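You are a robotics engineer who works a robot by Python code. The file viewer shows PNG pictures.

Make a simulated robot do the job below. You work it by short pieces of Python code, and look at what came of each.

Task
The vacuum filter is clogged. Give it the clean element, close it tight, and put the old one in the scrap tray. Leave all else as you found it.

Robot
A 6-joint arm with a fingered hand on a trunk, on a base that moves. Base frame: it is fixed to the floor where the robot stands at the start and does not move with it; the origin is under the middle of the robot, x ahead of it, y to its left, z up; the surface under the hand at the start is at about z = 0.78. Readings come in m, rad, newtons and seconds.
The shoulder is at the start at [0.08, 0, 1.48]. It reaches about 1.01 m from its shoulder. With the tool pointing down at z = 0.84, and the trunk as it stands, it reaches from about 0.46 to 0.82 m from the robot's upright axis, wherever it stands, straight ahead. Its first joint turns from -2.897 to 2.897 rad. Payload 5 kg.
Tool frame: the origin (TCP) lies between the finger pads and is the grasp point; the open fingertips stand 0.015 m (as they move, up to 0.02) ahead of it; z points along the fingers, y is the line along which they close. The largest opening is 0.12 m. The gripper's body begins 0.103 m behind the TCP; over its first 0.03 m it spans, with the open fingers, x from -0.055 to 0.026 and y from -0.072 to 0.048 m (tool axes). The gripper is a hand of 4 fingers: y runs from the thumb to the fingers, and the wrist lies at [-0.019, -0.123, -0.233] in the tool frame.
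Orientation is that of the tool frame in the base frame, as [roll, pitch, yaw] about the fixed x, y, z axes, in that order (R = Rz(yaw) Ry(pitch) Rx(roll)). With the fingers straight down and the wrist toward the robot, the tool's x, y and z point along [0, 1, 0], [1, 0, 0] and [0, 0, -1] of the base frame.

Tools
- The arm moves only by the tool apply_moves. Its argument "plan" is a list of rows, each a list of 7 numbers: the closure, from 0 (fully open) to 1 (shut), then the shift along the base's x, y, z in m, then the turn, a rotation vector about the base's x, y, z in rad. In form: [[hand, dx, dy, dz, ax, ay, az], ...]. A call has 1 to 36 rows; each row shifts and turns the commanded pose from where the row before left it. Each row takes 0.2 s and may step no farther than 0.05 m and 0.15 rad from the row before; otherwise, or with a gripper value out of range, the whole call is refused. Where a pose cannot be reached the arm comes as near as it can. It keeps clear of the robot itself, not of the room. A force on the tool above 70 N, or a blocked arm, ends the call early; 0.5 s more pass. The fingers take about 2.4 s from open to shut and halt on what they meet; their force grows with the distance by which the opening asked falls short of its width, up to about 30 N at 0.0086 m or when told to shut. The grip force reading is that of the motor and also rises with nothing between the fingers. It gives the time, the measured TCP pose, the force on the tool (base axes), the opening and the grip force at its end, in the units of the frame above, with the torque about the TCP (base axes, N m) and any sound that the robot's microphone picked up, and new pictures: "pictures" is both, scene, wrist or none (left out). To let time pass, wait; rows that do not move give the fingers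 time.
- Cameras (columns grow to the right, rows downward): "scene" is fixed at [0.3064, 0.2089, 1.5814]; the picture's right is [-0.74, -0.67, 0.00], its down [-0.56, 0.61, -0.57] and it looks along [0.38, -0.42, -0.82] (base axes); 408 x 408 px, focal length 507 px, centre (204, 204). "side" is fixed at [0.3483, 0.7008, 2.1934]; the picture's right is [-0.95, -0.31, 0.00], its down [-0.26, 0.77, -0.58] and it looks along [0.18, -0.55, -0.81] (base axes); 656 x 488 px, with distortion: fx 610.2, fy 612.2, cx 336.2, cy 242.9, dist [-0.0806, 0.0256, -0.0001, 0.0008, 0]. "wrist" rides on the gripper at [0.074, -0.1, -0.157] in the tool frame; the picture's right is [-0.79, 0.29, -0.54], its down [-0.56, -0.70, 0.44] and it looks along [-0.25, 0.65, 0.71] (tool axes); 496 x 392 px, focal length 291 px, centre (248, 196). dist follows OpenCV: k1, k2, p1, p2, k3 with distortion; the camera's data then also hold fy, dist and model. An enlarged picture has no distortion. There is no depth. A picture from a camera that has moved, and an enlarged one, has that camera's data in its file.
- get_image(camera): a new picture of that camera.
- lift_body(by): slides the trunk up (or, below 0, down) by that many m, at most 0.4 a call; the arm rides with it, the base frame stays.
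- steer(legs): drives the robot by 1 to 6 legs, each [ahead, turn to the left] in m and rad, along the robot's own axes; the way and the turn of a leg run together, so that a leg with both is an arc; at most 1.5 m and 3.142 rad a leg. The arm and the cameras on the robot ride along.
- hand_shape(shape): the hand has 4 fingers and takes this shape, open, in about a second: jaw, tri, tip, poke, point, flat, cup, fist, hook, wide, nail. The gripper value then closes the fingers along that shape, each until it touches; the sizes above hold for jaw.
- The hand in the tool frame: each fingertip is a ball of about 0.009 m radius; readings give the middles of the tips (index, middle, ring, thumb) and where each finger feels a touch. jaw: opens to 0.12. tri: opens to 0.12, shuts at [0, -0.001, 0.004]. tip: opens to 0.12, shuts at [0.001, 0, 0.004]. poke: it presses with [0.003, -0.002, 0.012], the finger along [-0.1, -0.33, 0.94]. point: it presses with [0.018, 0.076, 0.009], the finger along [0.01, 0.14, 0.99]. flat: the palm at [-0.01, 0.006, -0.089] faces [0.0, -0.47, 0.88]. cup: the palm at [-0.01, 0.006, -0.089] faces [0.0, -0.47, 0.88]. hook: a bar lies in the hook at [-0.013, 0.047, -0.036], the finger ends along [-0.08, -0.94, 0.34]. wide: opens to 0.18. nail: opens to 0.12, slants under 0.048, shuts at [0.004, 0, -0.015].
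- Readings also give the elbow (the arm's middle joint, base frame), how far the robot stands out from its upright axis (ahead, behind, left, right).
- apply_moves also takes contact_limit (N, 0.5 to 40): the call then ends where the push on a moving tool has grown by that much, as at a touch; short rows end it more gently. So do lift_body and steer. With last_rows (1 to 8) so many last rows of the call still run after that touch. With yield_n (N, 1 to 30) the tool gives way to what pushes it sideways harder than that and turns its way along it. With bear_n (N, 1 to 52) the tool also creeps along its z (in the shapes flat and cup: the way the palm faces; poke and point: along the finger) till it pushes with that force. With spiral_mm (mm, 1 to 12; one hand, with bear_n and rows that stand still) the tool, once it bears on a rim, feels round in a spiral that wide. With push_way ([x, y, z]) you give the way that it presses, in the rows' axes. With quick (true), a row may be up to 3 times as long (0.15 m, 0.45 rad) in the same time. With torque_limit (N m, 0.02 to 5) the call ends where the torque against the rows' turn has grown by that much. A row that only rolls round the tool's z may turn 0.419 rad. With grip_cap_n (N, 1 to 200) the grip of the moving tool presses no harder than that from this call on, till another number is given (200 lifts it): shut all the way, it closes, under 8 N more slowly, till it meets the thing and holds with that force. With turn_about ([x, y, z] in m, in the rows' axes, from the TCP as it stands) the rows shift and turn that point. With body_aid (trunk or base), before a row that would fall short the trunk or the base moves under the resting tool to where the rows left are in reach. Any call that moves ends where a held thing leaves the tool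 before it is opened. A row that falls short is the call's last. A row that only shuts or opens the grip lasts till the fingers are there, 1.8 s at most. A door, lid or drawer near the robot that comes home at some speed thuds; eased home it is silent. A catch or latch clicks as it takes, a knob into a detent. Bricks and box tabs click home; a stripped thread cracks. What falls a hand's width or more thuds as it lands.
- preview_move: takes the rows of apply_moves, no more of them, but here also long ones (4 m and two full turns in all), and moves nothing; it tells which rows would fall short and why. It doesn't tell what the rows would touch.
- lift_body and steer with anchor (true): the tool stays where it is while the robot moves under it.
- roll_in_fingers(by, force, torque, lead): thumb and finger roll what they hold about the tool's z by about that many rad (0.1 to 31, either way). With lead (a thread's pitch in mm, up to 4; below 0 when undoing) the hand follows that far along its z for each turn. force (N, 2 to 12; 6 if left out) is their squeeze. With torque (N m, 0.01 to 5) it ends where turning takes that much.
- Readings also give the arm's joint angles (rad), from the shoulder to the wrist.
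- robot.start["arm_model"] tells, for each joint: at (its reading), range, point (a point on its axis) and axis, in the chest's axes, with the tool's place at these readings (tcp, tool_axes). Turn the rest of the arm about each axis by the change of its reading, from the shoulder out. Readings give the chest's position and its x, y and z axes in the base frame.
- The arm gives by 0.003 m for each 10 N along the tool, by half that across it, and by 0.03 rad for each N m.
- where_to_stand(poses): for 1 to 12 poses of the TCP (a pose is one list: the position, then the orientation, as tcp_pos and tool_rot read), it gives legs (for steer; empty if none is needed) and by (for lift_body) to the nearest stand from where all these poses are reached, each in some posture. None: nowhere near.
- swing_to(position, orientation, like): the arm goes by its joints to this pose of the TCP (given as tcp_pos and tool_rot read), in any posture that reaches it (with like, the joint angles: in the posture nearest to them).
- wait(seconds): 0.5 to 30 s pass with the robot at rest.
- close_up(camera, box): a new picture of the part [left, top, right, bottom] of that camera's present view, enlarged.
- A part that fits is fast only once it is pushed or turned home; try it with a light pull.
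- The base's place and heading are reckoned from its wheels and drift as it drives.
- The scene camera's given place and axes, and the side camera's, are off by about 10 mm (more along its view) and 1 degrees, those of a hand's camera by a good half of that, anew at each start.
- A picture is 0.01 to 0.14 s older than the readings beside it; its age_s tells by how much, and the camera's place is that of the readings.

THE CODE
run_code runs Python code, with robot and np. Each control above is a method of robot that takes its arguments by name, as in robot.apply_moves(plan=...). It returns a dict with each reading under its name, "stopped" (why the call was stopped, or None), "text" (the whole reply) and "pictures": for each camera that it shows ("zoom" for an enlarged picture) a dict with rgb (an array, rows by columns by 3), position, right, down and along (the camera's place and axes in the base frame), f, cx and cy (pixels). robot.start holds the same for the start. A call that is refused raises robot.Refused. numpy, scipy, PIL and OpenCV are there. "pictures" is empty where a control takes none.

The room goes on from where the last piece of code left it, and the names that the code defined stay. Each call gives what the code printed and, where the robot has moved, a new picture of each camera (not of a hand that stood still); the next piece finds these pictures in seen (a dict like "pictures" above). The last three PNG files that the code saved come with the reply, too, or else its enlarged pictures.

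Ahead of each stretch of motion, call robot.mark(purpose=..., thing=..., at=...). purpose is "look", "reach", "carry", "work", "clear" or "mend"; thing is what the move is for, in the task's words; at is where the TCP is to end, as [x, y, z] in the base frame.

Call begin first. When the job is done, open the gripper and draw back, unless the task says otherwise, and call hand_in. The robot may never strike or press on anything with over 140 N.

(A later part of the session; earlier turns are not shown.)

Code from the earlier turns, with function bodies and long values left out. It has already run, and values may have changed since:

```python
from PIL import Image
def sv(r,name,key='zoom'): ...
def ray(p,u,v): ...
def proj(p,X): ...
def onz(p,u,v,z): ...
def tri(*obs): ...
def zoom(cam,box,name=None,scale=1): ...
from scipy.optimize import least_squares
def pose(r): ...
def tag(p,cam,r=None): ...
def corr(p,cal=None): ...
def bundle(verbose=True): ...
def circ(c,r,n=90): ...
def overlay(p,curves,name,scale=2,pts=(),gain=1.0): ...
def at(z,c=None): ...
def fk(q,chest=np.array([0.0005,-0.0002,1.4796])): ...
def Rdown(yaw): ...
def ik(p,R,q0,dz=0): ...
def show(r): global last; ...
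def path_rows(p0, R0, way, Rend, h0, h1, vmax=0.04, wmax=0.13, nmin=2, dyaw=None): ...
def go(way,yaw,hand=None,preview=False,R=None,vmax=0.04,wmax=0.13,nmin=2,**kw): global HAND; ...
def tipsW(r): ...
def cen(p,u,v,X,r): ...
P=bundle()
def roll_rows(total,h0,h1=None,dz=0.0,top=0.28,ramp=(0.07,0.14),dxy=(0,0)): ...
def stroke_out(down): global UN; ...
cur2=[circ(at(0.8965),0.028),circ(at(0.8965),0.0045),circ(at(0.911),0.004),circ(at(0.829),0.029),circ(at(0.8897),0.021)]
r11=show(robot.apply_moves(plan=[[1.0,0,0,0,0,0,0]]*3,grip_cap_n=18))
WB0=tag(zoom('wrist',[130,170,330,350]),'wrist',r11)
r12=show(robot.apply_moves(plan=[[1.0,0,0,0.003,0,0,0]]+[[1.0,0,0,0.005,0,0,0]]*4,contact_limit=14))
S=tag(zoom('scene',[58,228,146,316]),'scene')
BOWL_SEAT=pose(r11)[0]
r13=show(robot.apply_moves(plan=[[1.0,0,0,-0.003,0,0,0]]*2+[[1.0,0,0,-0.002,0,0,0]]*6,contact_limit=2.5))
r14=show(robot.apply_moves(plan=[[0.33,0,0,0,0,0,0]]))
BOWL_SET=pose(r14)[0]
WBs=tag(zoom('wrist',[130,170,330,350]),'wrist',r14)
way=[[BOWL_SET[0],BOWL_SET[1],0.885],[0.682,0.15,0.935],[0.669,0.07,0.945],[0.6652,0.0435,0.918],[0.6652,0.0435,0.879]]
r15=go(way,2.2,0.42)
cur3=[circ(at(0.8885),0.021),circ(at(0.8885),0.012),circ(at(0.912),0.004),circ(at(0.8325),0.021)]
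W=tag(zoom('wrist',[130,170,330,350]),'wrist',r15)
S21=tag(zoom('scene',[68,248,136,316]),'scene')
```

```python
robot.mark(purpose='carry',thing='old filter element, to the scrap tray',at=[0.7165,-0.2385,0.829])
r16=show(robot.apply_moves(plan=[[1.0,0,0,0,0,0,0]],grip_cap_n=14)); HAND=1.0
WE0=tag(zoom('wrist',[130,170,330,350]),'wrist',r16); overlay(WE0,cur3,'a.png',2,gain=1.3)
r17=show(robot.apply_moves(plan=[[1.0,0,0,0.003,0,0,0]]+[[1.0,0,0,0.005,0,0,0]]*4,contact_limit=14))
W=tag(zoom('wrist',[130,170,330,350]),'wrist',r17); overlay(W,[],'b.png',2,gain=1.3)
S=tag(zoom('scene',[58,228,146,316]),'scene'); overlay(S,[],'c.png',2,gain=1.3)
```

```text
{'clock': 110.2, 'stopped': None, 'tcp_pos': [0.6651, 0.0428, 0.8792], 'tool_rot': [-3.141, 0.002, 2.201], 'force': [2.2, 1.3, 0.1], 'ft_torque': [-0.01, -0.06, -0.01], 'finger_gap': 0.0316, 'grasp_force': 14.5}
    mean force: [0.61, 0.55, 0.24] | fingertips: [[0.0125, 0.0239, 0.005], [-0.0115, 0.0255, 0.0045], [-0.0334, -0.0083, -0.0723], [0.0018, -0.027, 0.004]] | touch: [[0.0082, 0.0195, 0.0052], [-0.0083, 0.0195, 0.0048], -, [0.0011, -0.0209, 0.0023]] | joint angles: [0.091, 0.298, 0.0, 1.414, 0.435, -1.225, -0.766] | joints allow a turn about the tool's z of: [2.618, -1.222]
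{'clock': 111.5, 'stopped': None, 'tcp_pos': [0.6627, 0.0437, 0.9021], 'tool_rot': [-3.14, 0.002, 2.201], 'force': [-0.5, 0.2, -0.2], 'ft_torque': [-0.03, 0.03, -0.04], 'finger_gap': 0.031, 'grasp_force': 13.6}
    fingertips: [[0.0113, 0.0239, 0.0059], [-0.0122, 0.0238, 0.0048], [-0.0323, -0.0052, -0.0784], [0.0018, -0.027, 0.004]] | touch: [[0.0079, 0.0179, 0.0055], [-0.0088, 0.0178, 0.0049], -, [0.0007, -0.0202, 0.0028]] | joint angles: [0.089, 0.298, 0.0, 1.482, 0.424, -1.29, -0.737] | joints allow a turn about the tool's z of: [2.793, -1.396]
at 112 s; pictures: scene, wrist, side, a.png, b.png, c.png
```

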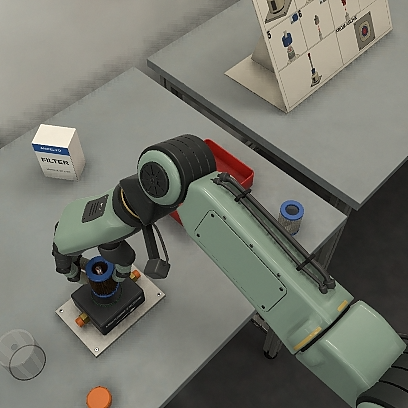

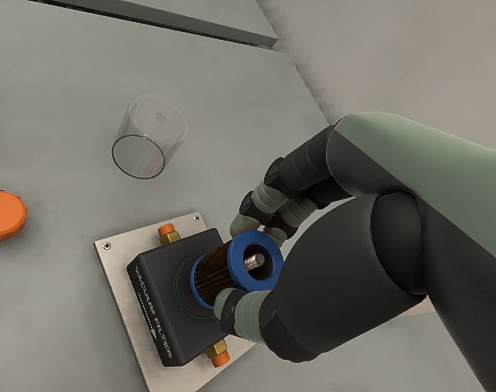

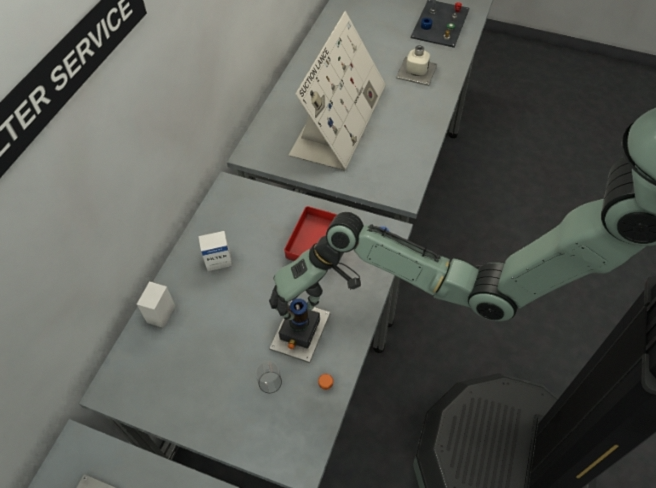

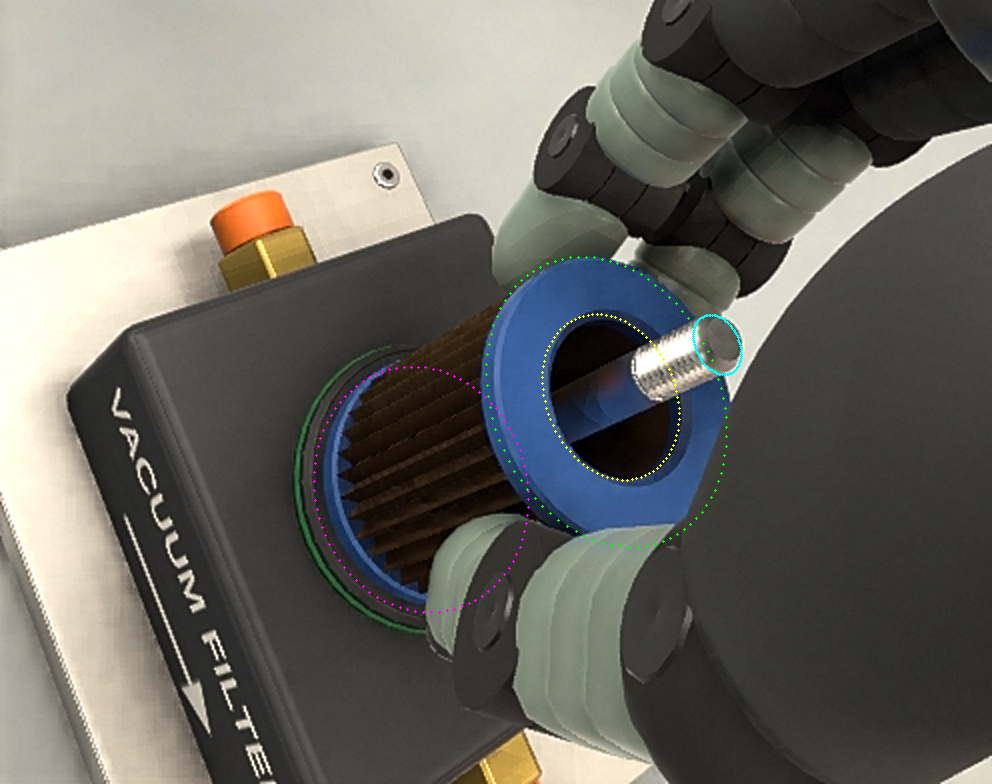

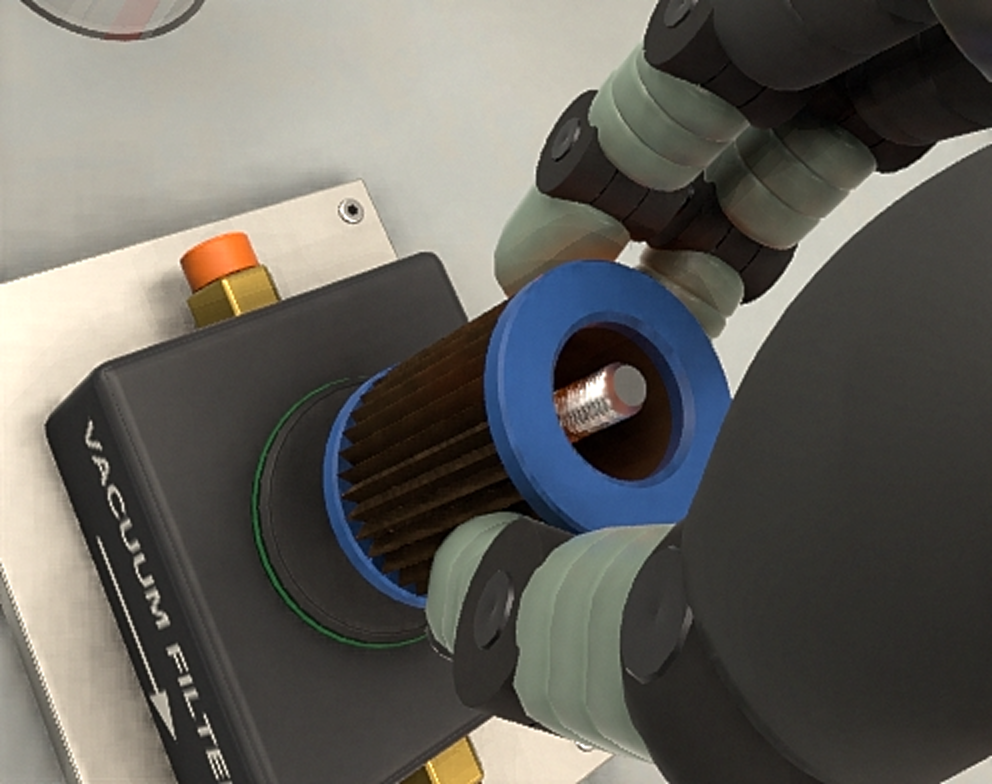

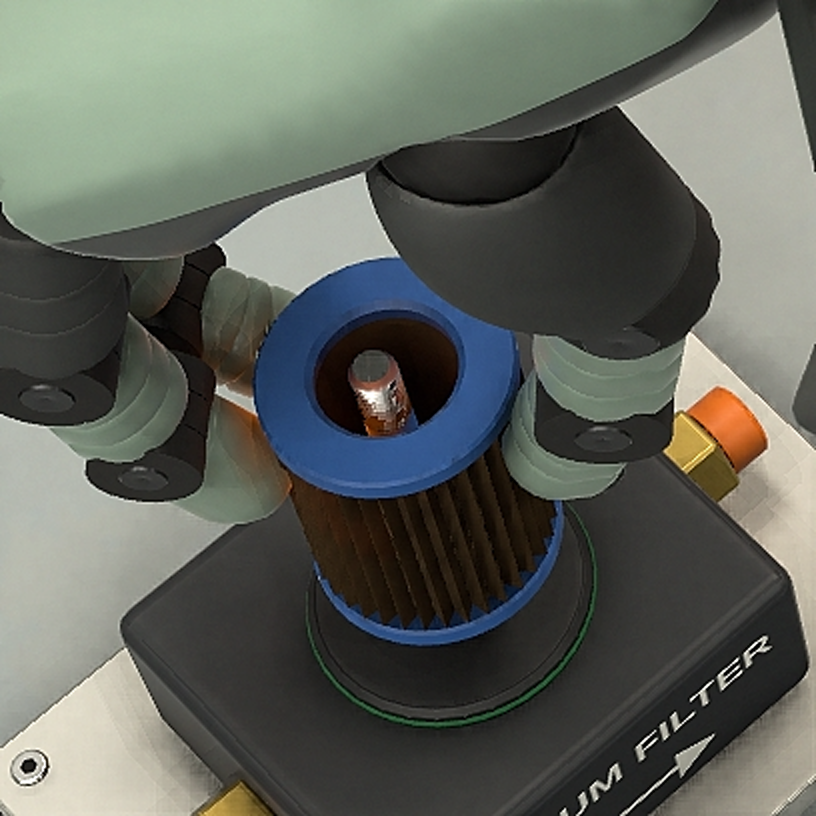

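```python
ELEM_SEAT=pose(r16)[0]
way=[[0.664,0.0432,0.94],[0.6645,0.043,0.975],[0.674,-0.01,0.985],[0.70,-0.16,0.945],[0.7155,-0.232,0.89],[0.7165,-0.2385,0.84]]
go(way,1.57,preview=True,vmax=0.035)
go(way,1.57,vmax=0.035)
r18=show(robot.apply_moves(plan=[[1.0,0,0,-0.003,0,0,0]]*2+[[1.0,0,0,-0.002,0,0,0]]*6,contact_limit=2.5))
W=tag(zoom('wrist',[130,170,330,350]),'wrist',r18); overlay(W,[],'b.png',2,gain=1.3)
S22=tag(zoom('scene',[68,248,136,316]),'scene'); overlay(S22,[],'c.png',2,gain=1.5)
D22=tag(zoom('side',[272,292,326,350]),'side'); overlay(D22,[],'a.png',2,gain=1.5)
```

```text
17 every row is in reach
fingertips at the last pose, as now bent (base frame): [[0.742, -0.228, 0.835], [0.742, -0.251, 0.835], [0.713, -0.272, 0.918], [0.691, -0.238, 0.836]]
{'clock': 115.4, 'stopped': None, 'tcp_pos': [0.7189, -0.238, 0.84], 'tool_rot': [3.138, -0.003, 1.569], 'force': [0.1, -0.9, 0.3], 'ft_torque': [0.03, 0.01, 0.01], 'finger_gap': 0.0309, 'grasp_force': 13.5}
    fingertips: [[0.0111, 0.0231, 0.0054], [-0.0122, 0.0238, 0.0048], [-0.0323, -0.0052, -0.0784], [0.0007, -0.028, 0.0033]] | touch: [[0.0069, 0.0186, 0.0056], [-0.0088, 0.0175, 0.0048], -, [-0.0001, -0.0197, 0.0032]] | joint angles: [0.464, 0.543, 0.0, 0.909, 0.356, -0.887, -0.607] | joints allow a turn about the tool's z of: [1.571, -0.524]
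{'clock': 117.3, 'stopped': "stopped in row 7: the force on the tool changed by as much as was asked; the commanded pose now lies on the row's line, as far along as the tool got", 'tcp_pos': [0.7185, -0.2391, 0.8286], 'tool_rot': [3.136, -0.001, 1.569], 'force': [-1.1, -0.1, 1.6], 'ft_torque': [-0.01, -0.04, 0.0], 'finger_gap': 0.0309, 'grasp_force': 14.0}
    fingertips: [[0.0111, 0.0231, 0.0054], [-0.0122, 0.0238, 0.0048], [-0.0323, -0.0052, -0.0784], [-0.0002, -0.027, 0.0032]] | touch: [[0.007, 0.0172, 0.0052], [-0.0084, 0.0181, 0.0049], -, [0.0, -0.0198, 0.0031]] | joint angles: [0.464, 0.552, 0.0, 0.862, 0.368, -0.85, -0.627] | joints allow a turn about the tool's z of: [1.396, -0.349] | stopped in row 7: the force on the tool changed by as much as was asked; the commanded pose now lies on the row's line, as far along as the tool got
at 117 s; pictures: scene, wrist, side, b.png, c.png, a.png
```

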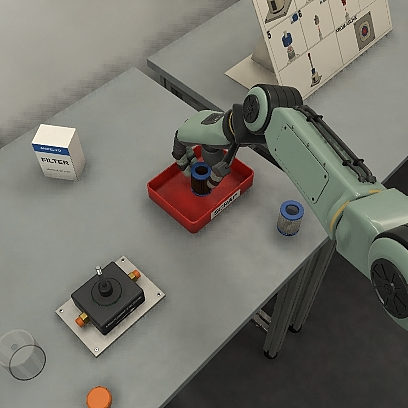

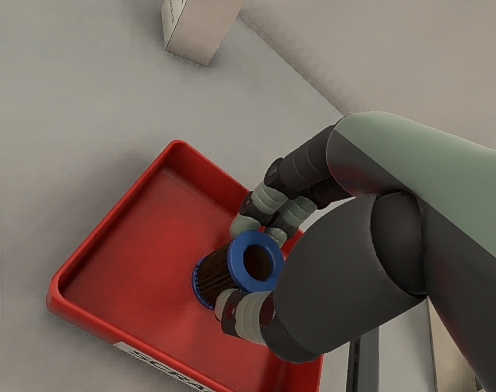

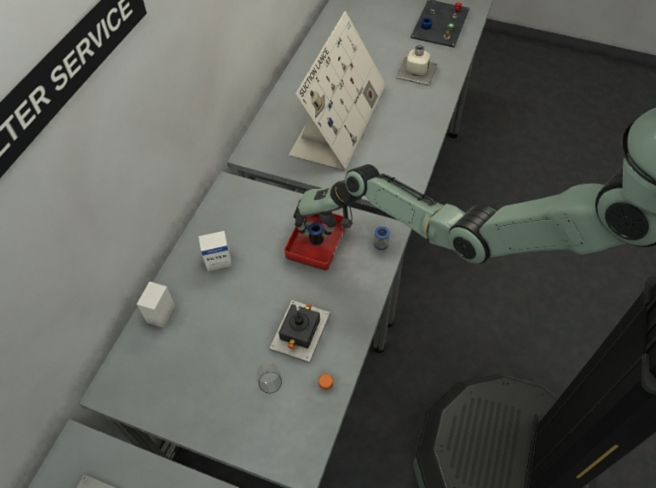

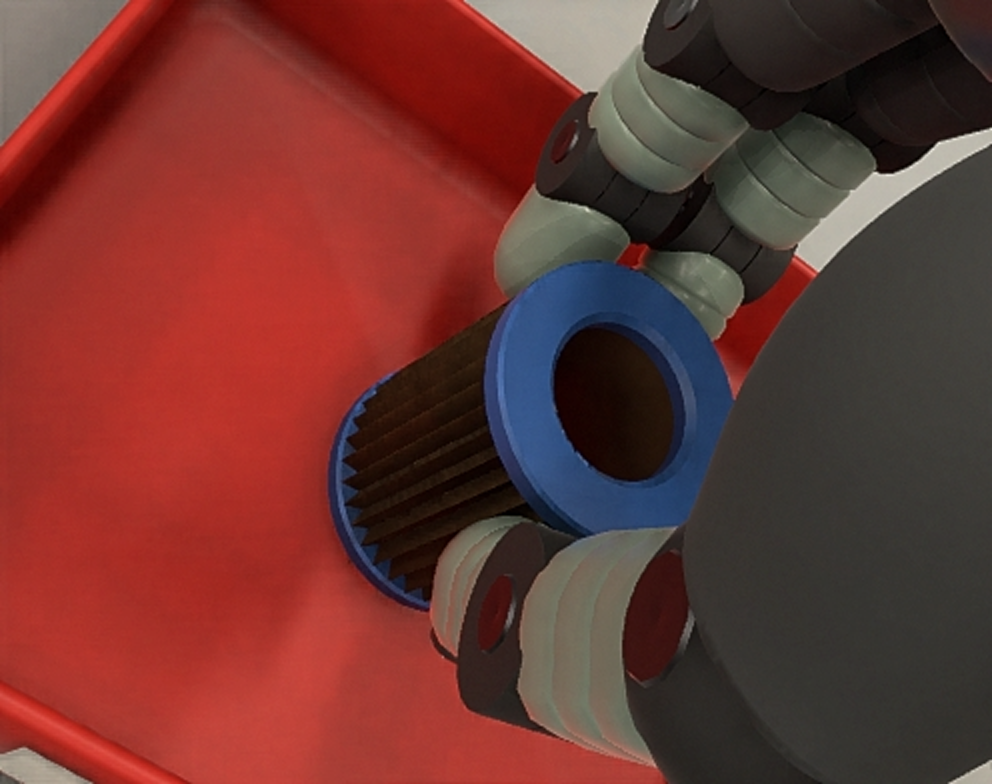

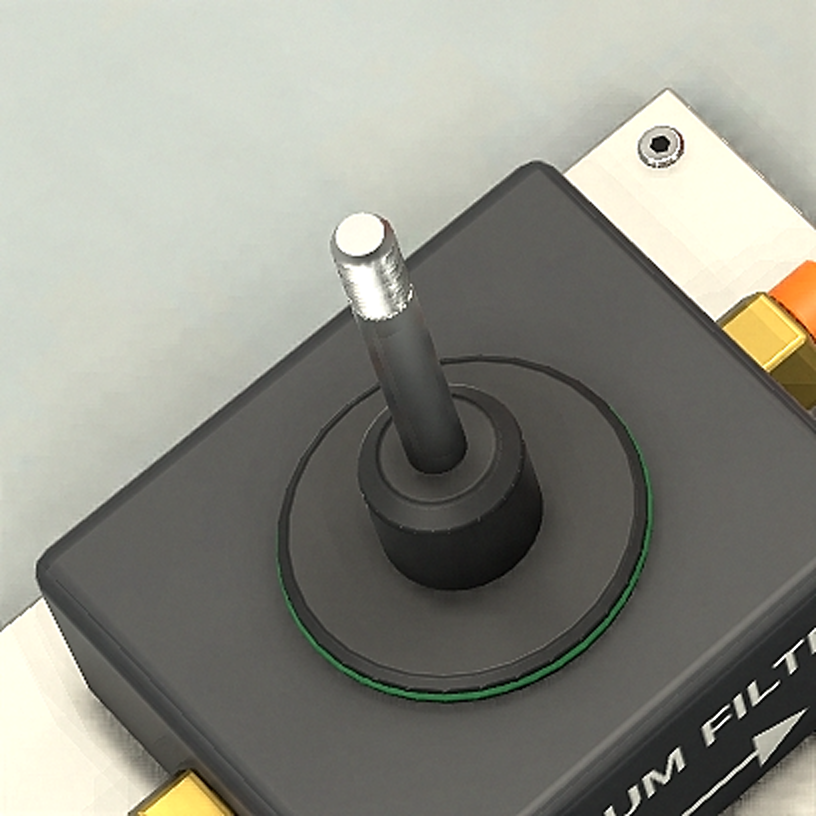

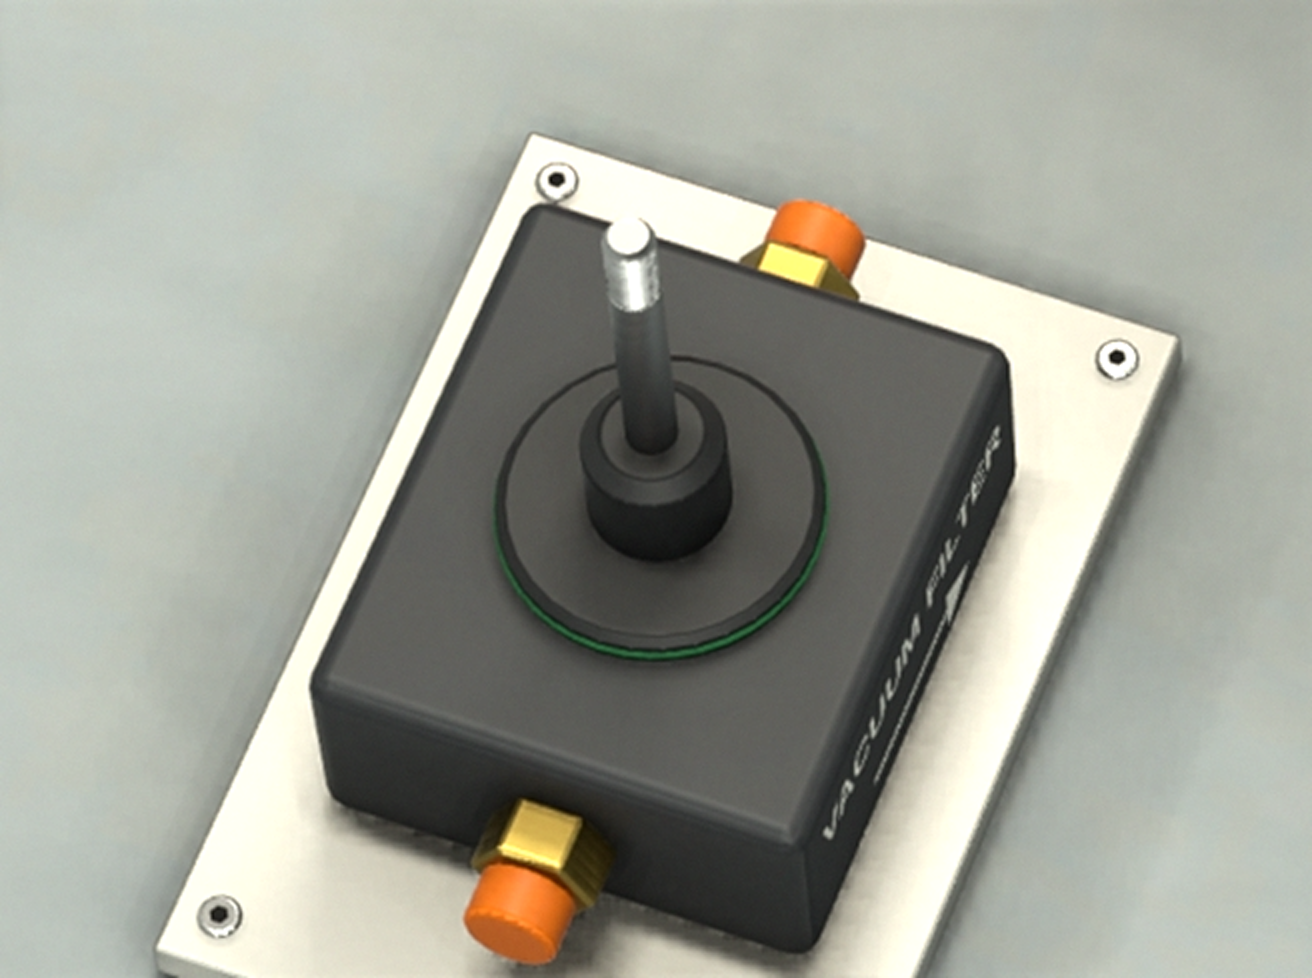

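```python
robot.mark(purpose='clear',thing='old filter element',at=[0.718,-0.239,0.87])
r19=show(robot.apply_moves(plan=[[0.5,0,0,0,0,0,0]])); HAND=0.5
E=P['el']
robot.mark(purpose='reach',thing='clean filter element',at=[E[0],E[1],0.827])
p=pose(r19)[0]
way=[[p[0],p[1],0.865],[0.67,-0.252,0.895],[0.57,-0.278,0.893],[E[0],E[1],0.865],[E[0],E[1],0.827]]
go(way,1.57,0.42,preview=True)
r20=go(way,1.57,0.42)
cur4=[circ(E,0.021),circ(E,0.012),circ(E-[0,0,0.055],0.021)]
W=tag(zoom('wrist',[130,170,330,350]),'wrist',r20); overlay(W,cur4,'b.png',2,gain=1.3)
```

```text
{'clock': 118.8, 'stopped': None, 'tcp_pos': [0.7186, -0.2392, 0.8282], 'tool_rot': [3.136, -0.001, 1.569], 'force': [0.9, 0.1, -0.1], 'ft_torque': [-0.02, -0.01, -0.02], 'finger_gap': 0.0595, 'grasp_force': 0.1}
    mean force: [-0.04, 0.17, 0.26] | fingertips: [[0.0112, 0.0383, 0.0051], [-0.0113, 0.0391, 0.0048], [-0.0327, -0.0079, -0.0664], [0.0006, -0.0396, 0.0029]] | joint angles: [0.466, 0.552, 0.0, 0.86, 0.368, -0.848, -0.627] | joints allow a turn about the tool's z of: [1.396, -0.349]
10 every row is in reach
fingertips at the last pose, as now bent (base frame): [[0.578, -0.275, 0.822], [0.578, -0.297, 0.822], [0.531, -0.319, 0.893], [0.499, -0.286, 0.824]]
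{'clock': 121.3, 'stopped': None, 'tcp_pos': [0.5383, -0.2849, 0.8278], 'tool_rot': [-3.141, -0.001, 1.569], 'force': [-0.1, -0.7, 0.4], 'ft_torque': [-0.01, 0.01, 0.0], 'finger_gap': 0.0682, 'grasp_force': 0.1}
    fingertips: [[0.0115, 0.0425, 0.0051], [-0.0114, 0.0441, 0.0037], [-0.0327, -0.0079, -0.0664], [0.0001, -0.046, 0.0029]] | joint angles: [0.737, 0.183, 0.0, 1.428, 0.459, -1.145, -0.826] | joints allow a turn about the tool's z of: [2.793, -1.396]
at 121 s; pictures: scene, wrist, side, b.png
```

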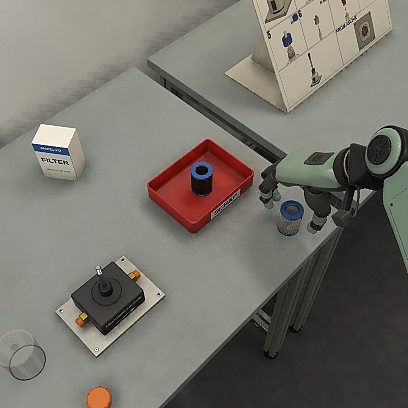

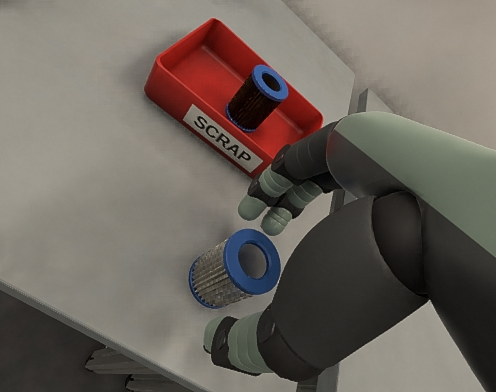

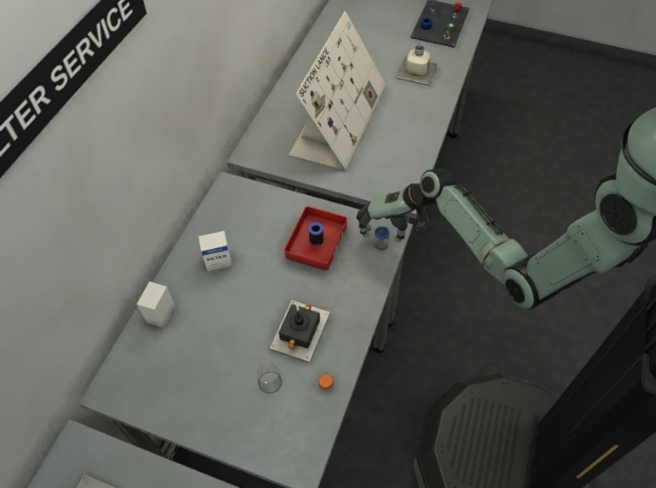

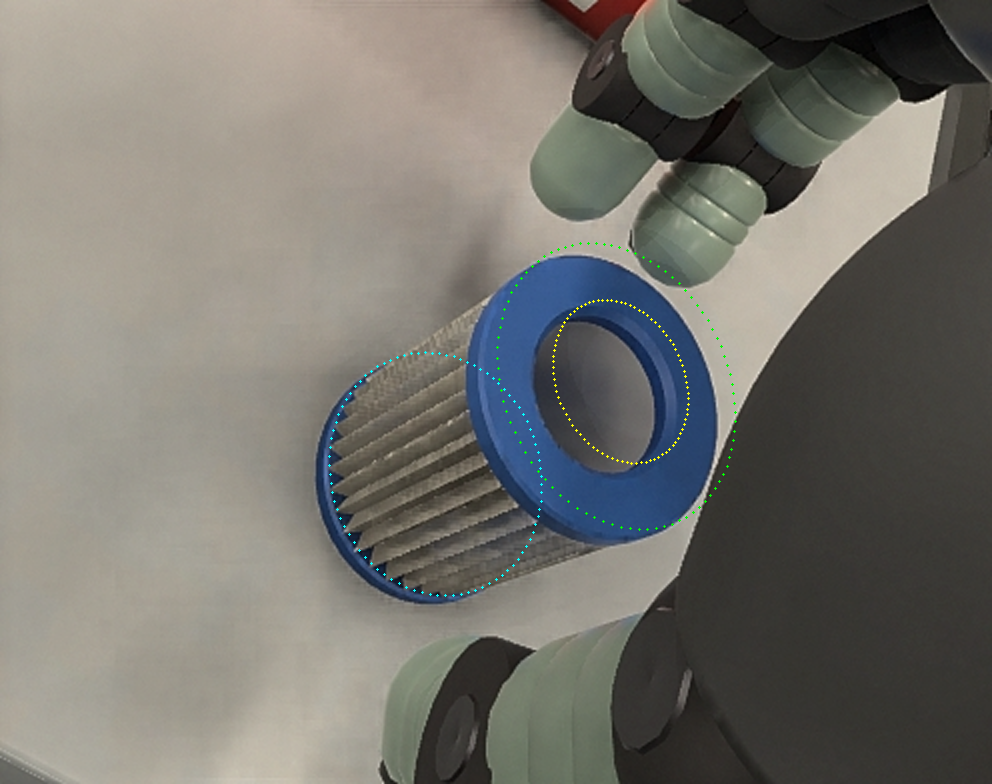

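```python
def blue_mask(p):
    a=p['rgb'].astype(float); return ((a[...,2]>a[...,0]*1.5)&(a[...,2]>45)).astype(np.uint8)
def fit_circle(p,uv,r,X0,fixz=None):
    q=corr(p); uv=np.array(uv,float)
    def f(x):
        X=np.r_[x[:2],fixz] if fixz is not None else x
        return [np.linalg.norm(onz(q,u,v,X[2])[:2]-X[:2])-r for u,v in uv]
    s=least_squares(f,X0[:2] if fixz is not None else X0,x_scale=0.01)
    return s.x,np.abs(s.fun).max()
uv=np.array([(578,255),(718,425),(690,510),(640,539),(680,316),(520,278)])/2
for z in (0.834,0.835,0.836): print(z,fit_circle(W,uv,0.021,E,z))
uvb=np.array([(317,470),(330,410),(345,550),(390,593),(430,603)])/2
print(fit_circle(W,uvb,0.021,E,0.781))
print(pose(r20)[0], W['position']-(pose(r20)[0]+pose(r20)[1]@[0.074,-0.1,-0.157]))
```

```text
0.834 (array([ 0.5378, -0.2856]), np.float64(0.0004283631359945396))
0.835 (array([ 0.537, -0.285]), np.float64(0.000611939358087156))
0.836 (array([ 0.5363, -0.2844]), np.float64(0.000795396133327797))
(array([ 0.5379, -0.2851]), np.float64(0.00039140206779897727))
[ 0.5383 -0.2849  0.8278] [-0.0012 -0.0007  0.0001]
at 121 s; pictures: none, as the robot has not moved
```

```python
robot.mark(purpose='carry',thing='clean filter element, onto its seat',at=[0.665,0.043,0.880])
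r21=show(robot.apply_moves(plan=[[1.0,0,0,0,0,0,0]],grip_cap_n=14)); HAND=1.0
p=pose(r21)[0]
way=[[p[0],p[1],0.87],[0.565,-0.21,0.945],[0.635,-0.03,0.985],[0.665,0.043,0.985],[0.665,0.043,0.972]]
go(way,2.2,preview=True,vmax=0.035)
r22=go(way,2.2,vmax=0.035)
W=tag(zoom('wrist',[130,170,330,350]),'wrist',r22)
p,R=pose(r22)
overlay(W,[circ(p+[0,0,0.007],0.021),circ(p+[0,0,-0.048],0.021),circ(at(0.912),0.004),circ(at(0.834),0.011)],'b.png',2,gain=1.3)
S=tag(zoom('scene',[48,208,156,316]),'scene'); overlay(S,[circ(at(p[2]+0.007),0.021),circ(at(p[2]-0.048),0.021)],'c.png',2,gain=1.3)
```

```text
{'clock': 123.2, 'stopped': None, 'tcp_pos': [0.5386, -0.2852, 0.8275], 'tool_rot': [-3.141, -0.001, 1.569], 'force': [0.3, -0.6, -0.4], 'ft_torque': [0.03, -0.01, -0.01], 'finger_gap': 0.0357, 'grasp_force': 13.7}
    mean force: [0.11, -0.01, 0.13] | fingertips: [[0.011, 0.0247, 0.0039], [-0.0109, 0.024, 0.0043], [-0.0323, -0.0074, -0.0673], [0.0008, -0.0295, 0.0035]] | touch: [[0.0103, 0.0177, 0.0037], [-0.0093, 0.0178, 0.0041], -, [0.0021, -0.0206, 0.0023]] | joint angles: [0.737, 0.183, 0.0, 1.426, 0.459, -1.143, -0.826] | joints allow a turn about the tool's z of: [2.793, -1.396]
19 every row is in reach
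fingertips at the last pose, as now bent (base frame): [[0.679, 0.066, 0.968], [0.692, 0.047, 0.968], [0.679, 0.01, 1.039], [0.642, 0.025, 0.969]]
{'clock': 127.5, 'stopped': None, 'tcp_pos': [0.6645, 0.0419, 0.972], 'tool_rot': [-3.141, -0.003, 2.193], 'force': [1.0, 0.7, -0.4], 'ft_torque': [0.0, 0.0, 0.03], 'finger_gap': 0.0347, 'grasp_force': 14.4}
    fingertips: [[0.011, 0.0247, 0.0039], [-0.0126, 0.0239, 0.0036], [-0.0327, -0.0046, -0.0783], [-0.0003, -0.0279, 0.0036]] | touch: [[0.0093, 0.0196, 0.004], [-0.01, 0.0171, 0.0043], -, [0.0019, -0.02, 0.0031]] | joint angles: [0.093, 0.339, 0.0, 1.632, 0.41, -1.468, -0.653] | joints allow a turn about the tool's z of: [2.269, -1.92]
at 127 s; pictures: scene, wrist, side, b.png, c.png
```

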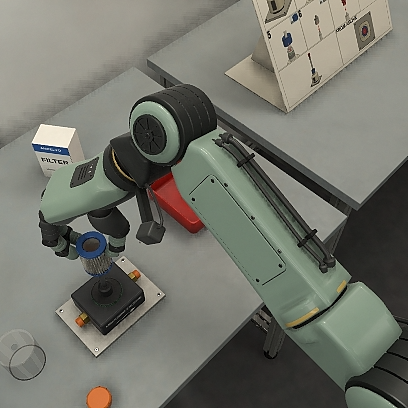

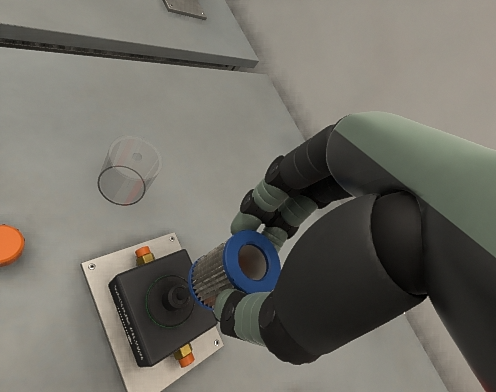

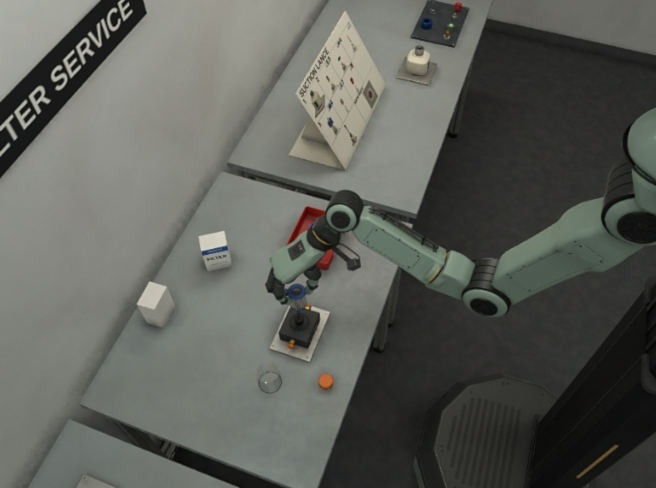

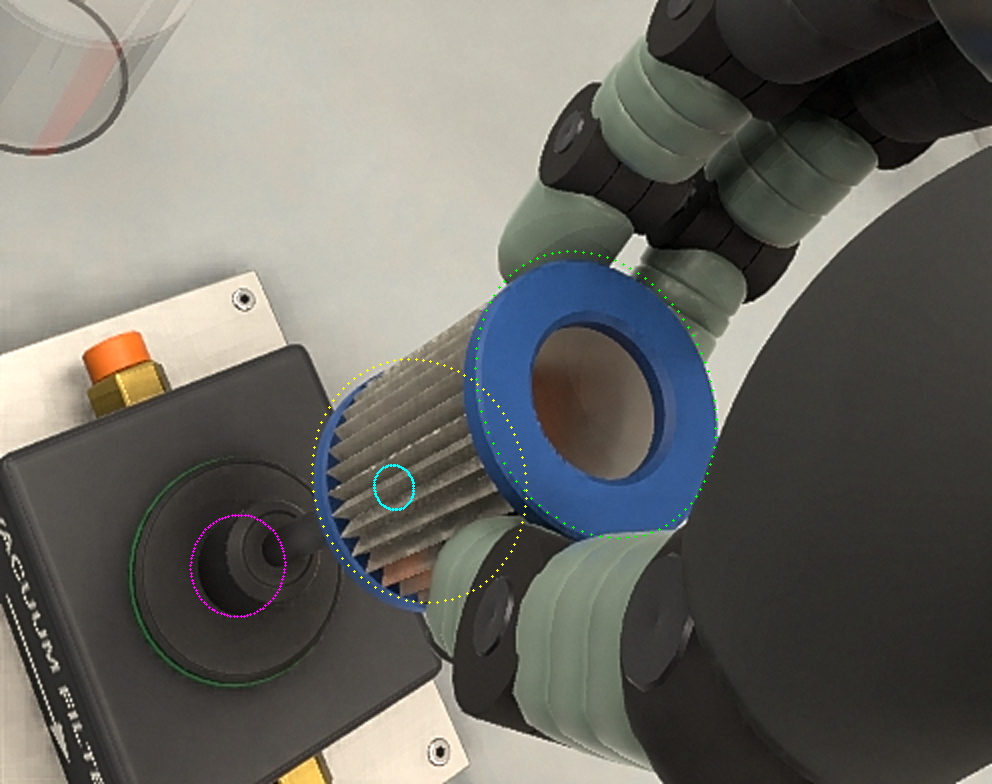

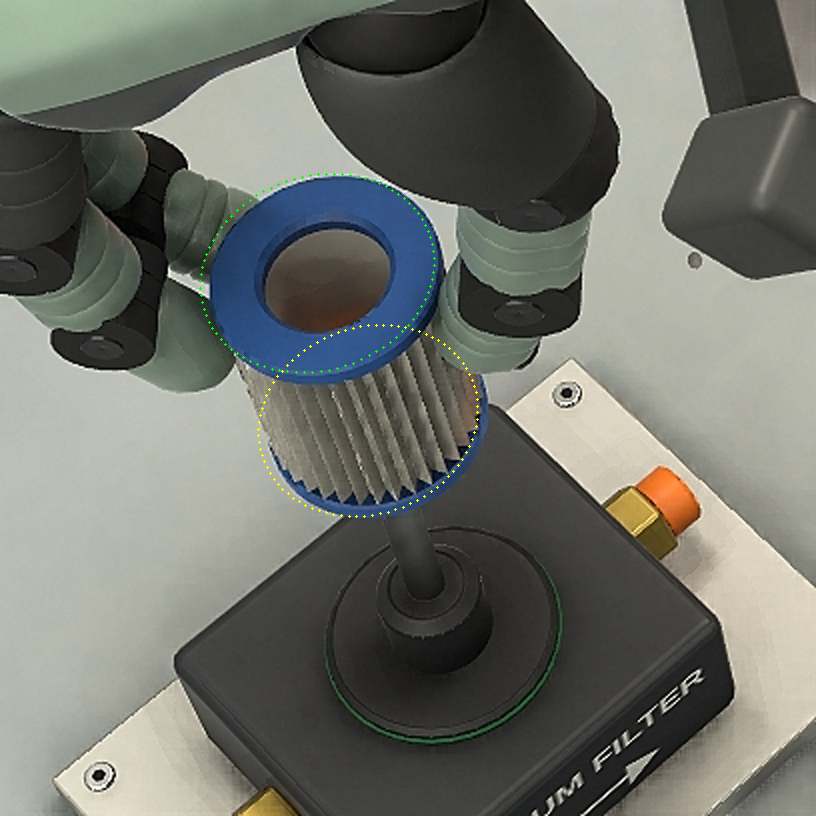

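```python
go([[0.6658,0.043,0.955],[0.6658,0.043,0.904]],2.2,vmax=0.018)
r23=show(robot.apply_moves(plan=[[1.0,0,0,-0.004,0,0,0]]*4+[[1.0,0,0,-0.002,0,0,0]]*7,contact_limit=6))
W=tag(zoom('wrist',[130,170,330,350]),'wrist',r23); overlay(W,cur3,'b.png',2,gain=1.3)
S23=tag(zoom('scene',[68,248,136,316]),'scene'); overlay(S23,cur3,'c.png',2,gain=1.5)
```

```text
{'clock': 128.7, 'stopped': None, 'tcp_pos': [0.6667, 0.0417, 0.9038], 'tool_rot': [-3.138, -0.002, 2.205], 'force': [0.1, -0.6, -0.1], 'ft_torque': [-0.05, -0.02, 0.03], 'finger_gap': 0.0347, 'grasp_force': 14.6}
    fingertips: [[0.011, 0.0247, 0.0039], [-0.0126, 0.0239, 0.0036], [-0.0327, -0.0046, -0.0783], [-0.0003, -0.0279, 0.0036]] | touch: [[0.0098, 0.0187, 0.0035], [-0.0094, 0.0168, 0.0038], -, [0.0018, -0.021, 0.0037]] | joint angles: [0.094, 0.312, 0.0, 1.47, 0.429, -1.299, -0.74] | joints allow a turn about the tool's z of: [2.793, -1.396]
{'clock': 131.4, 'stopped': "stopped in row 11: the force on the tool changed by as much as was asked; the commanded pose now lies on the row's line, as far along as the tool got", 'tcp_pos': [0.6674, 0.0423, 0.8815], 'tool_rot': [-3.139, 0.0, 2.205], 'force': [1.0, -0.4, 1.2], 'ft_torque': [0.03, -0.05, 0.01], 'finger_gap': 0.034, 'grasp_force': 13.9}
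    fingertips: [[0.011, 0.0247, 0.0039], [-0.0116, 0.0237, 0.0055], [-0.0327, -0.0046, -0.0783], [-0.0003, -0.0279, 0.0036]] | touch: [[0.0086, 0.0188, 0.0037], [-0.0101, 0.0174, 0.0048], -, [0.0014, -0.0209, 0.0033]] | joint angles: [0.091, 0.309, 0.0, 1.405, 0.436, -1.234, -0.768] | joints allow a turn about the tool's z of: [2.618, -1.222] | stopped in row 11: the force on the tool changed by as much as was asked; the commanded pose now lies on the row's line, as far along as the tool got
at 131 s; pictures: scene, wrist, side, b.png, c.png
```

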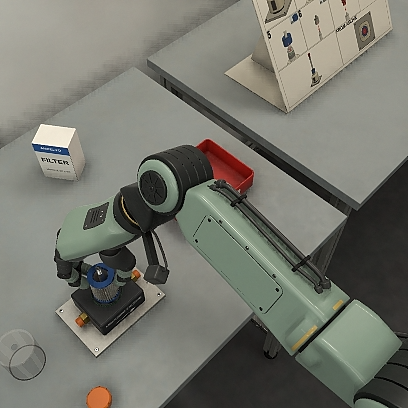

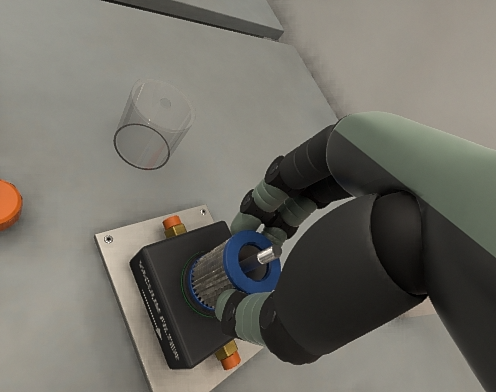

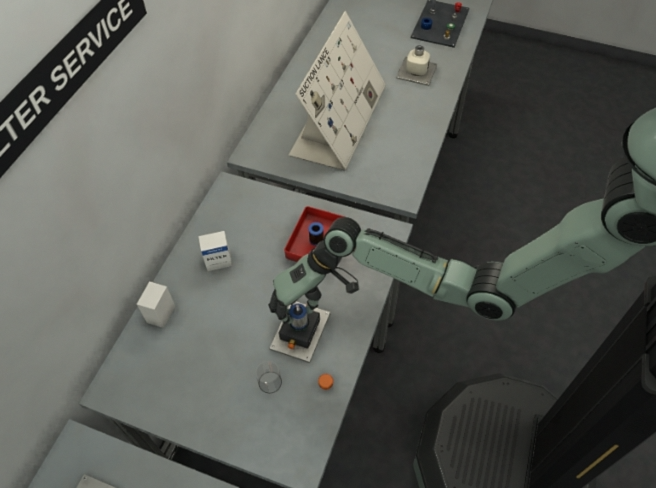

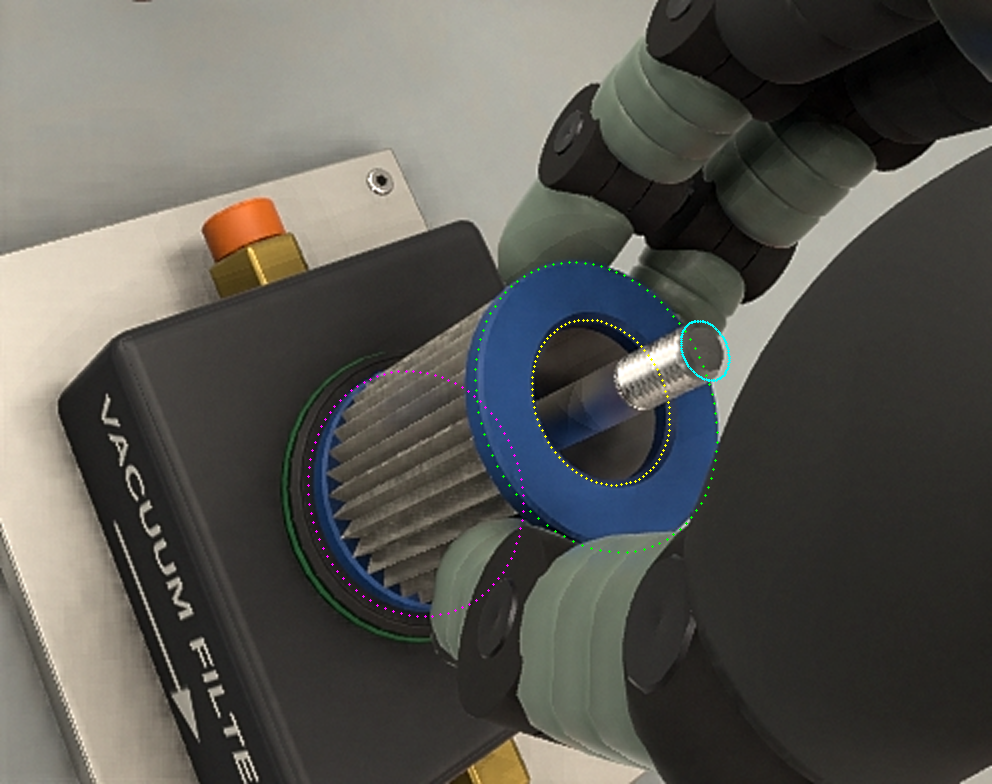

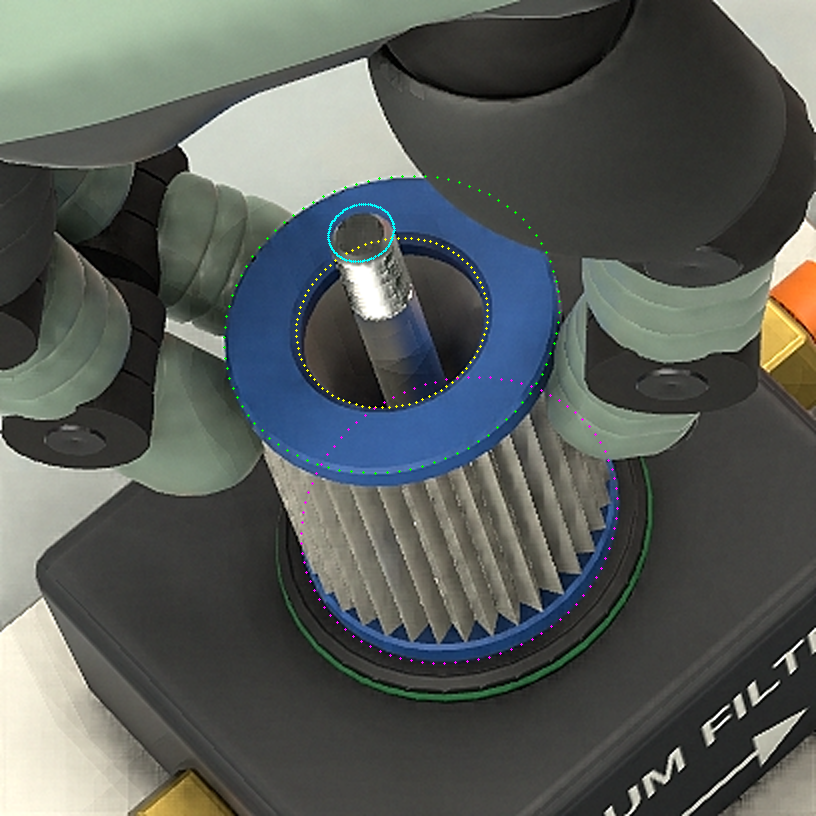

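```python
robot.mark(purpose='clear',thing='clean filter element',at=[0.667,0.043,0.93])
r24=show(robot.apply_moves(plan=[[0.45,0,0,0,0,0,0]])); HAND=0.45
robot.mark(purpose='reach',thing='filter bowl',at=list(BOWL_SET))
p=pose(r24)[0]
way=[[p[0],p[1],0.92],[0.671,0.075,0.945],[0.684,0.16,0.925],[BOWL_SET[0],BOWL_SET[1],0.88],BOWL_SET]
r25=go(way,2.2,0.3)
W=tag(zoom('wrist',[130,170,330,350]),'wrist',r25)
Image.fromarray(np.clip((W['rgb']*0.5+WBs['rgb']*0.5)*1.3,0,255).astype(np.uint8)).resize((992,784),Image.LANCZOS).save('a.png')
```

```text
{'clock': 133.1, 'stopped': None, 'tcp_pos': [0.6674, 0.0428, 0.8791], 'tool_rot': [-3.139, -0.002, 2.205], 'force': [-0.5, 0.2, 0.5], 'ft_torque': [-0.04, 0.0, 0.0], 'finger_gap': 0.0653, 'grasp_force': 0.1}
    mean force: [0.06, 0.04, 0.69] | fingertips: [[0.0114, 0.0407, 0.0049], [-0.0114, 0.0419, 0.0057], [-0.0331, -0.0077, -0.0659], [-0.0006, -0.0449, 0.003]] | joint angles: [0.091, 0.309, 0.0, 1.403, 0.436, -1.234, -0.768] | joints allow a turn about the tool's z of: [2.618, -1.222]
{'clock': 135.3, 'stopped': None, 'tcp_pos': [0.6896, 0.2016, 0.8361], 'tool_rot': [-3.141, 0.006, 2.202], 'force': [-0.6, 0.5, -1.2], 'ft_torque': [-0.01, -0.01, 0.01], 'finger_gap': 0.0832, 'grasp_force': 0.1}
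    fingertips: [[0.0115, 0.0509, 0.0048], [-0.0107, 0.052, 0.0051], [-0.0331, -0.0077, -0.0659], [0.0004, -0.0521, 0.0046]] | joint angles: [-0.215, 0.401, 0.0, 1.134, 0.3, -0.953, -0.52] | joints allow a turn about the tool's z of: [1.745, -0.873]
at 135 s; pictures: scene, wrist, side, a.png
```

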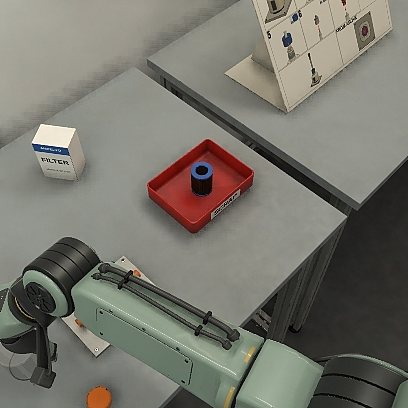

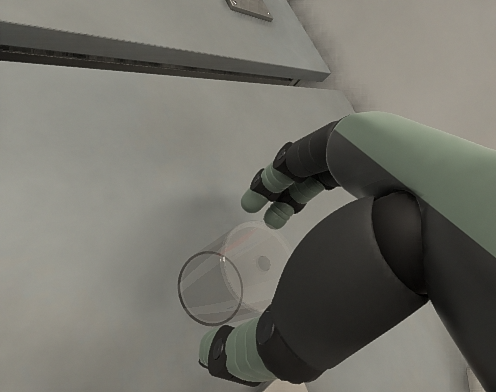

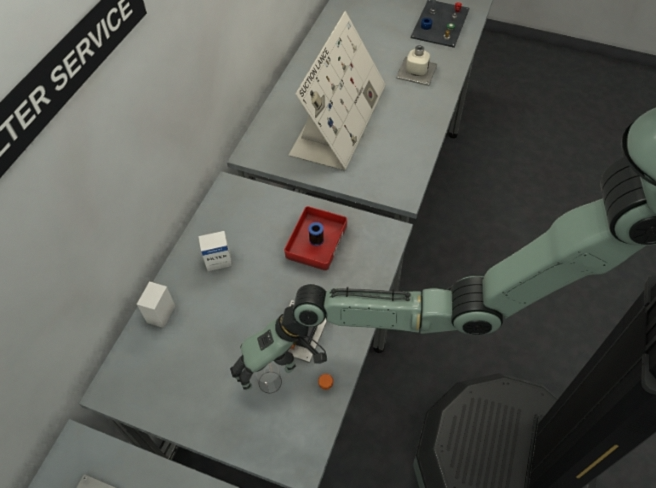

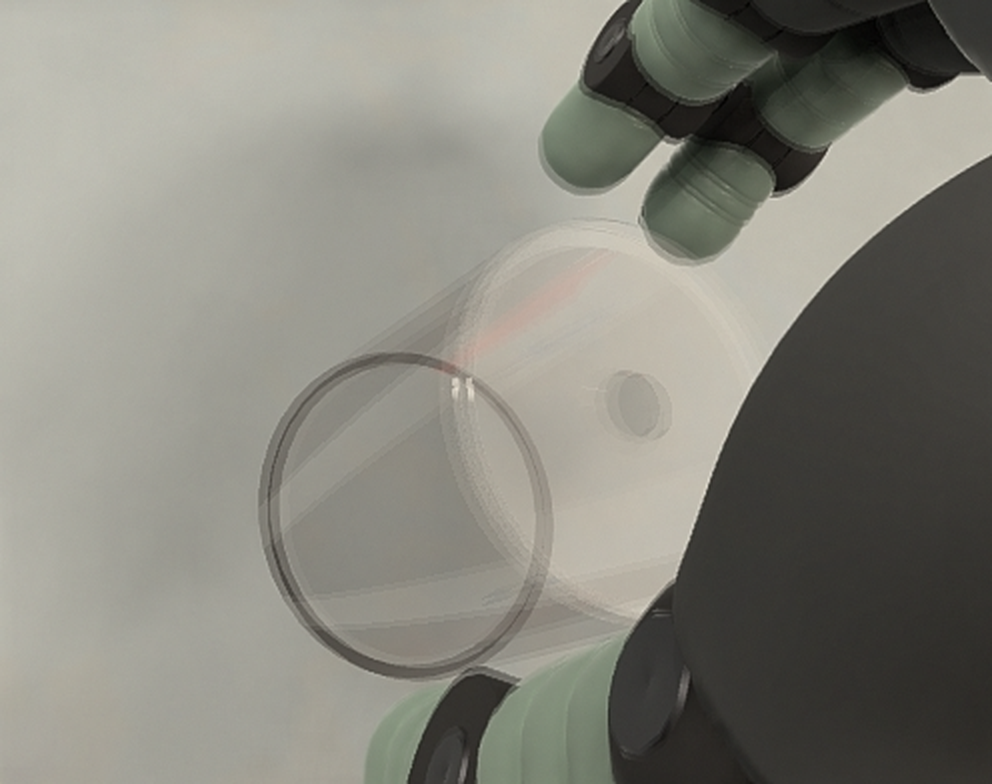

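```python
robot.mark(purpose='carry',thing='filter bowl, back over the element',at=list(BOWL_SEAT))
r26=show(robot.apply_moves(plan=[[0.42,0.0013,-0.0015,0.001,0,0,0],[1.0,0,0,0,0,0,0]],grip_cap_n=18)); HAND=1.0
p=pose(r26)[0]
way=[[p[0],p[1],0.885],[0.688,0.17,0.955],[0.675,0.09,0.995],[0.665,0.0437,0.993],[0.665,0.0437,0.965]]
r27=go(way,2.202,vmax=0.03)
W=tag(zoom('wrist',[130,170,330,350]),'wrist',r27)
p,R=pose(r27)
cb=[circ(at(p[2]+0.0104),0.0045),circ(at(p[2]+0.0104),0.028),circ(at(p[2]-0.057),0.029)]
overlay(W,cb,'b.png',2,gain=1.3)
S=tag(zoom('scene',[48,208,156,316]),'scene'); overlay(S,cb,'c.png',2,gain=1.3)
```

```text
{'clock': 137.1, 'stopped': None, 'tcp_pos': [0.6917, 0.1987, 0.8378], 'tool_rot': [3.14, 0.006, 2.202], 'force': [-0.1, 0.3, 0.0], 'ft_torque': [0.01, -0.02, 0.03], 'finger_gap': 0.05, 'grasp_force': 18.0}
    fingertips: [[0.0108, 0.0325, 0.0053], [-0.0124, 0.033, 0.0053], [-0.0331, -0.0078, -0.0684], [0.0, -0.038, 0.0028]] | touch: [[0.0091, 0.0264, 0.005], [-0.0098, 0.0256, 0.0055], -, [0.0004, -0.0296, 0.0029]] | joint angles: [-0.209, 0.405, 0.0, 1.133, 0.304, -0.953, -0.527] | joints allow a turn about the tool's z of: [1.745, -0.873]
{'clock': 140.6, 'stopped': None, 'tcp_pos': [0.6651, 0.0433, 0.9657], 'tool_rot': [-3.137, -0.001, 2.203], 'force': [0.1, -0.6, 0.8], 'ft_torque': [0.01, -0.03, -0.02], 'finger_gap': 0.0482, 'grasp_force': 18.0}
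    fingertips: [[0.012, 0.0315, 0.0049], [-0.0118, 0.0326, 0.004], [-0.0336, -0.0053, -0.0779], [-0.0002, -0.0363, 0.0041]] | touch: [[0.0093, 0.0261, 0.005], [-0.0101, 0.0255, 0.0052], -, [-0.0002, -0.0293, 0.0033]] | joint angles: [0.089, 0.333, 0.0, 1.62, 0.41, -1.452, -0.665] | joints allow a turn about the tool's z of: [2.443, -1.745]
at 141 s; pictures: scene, wrist, side, b.png, c.png
```

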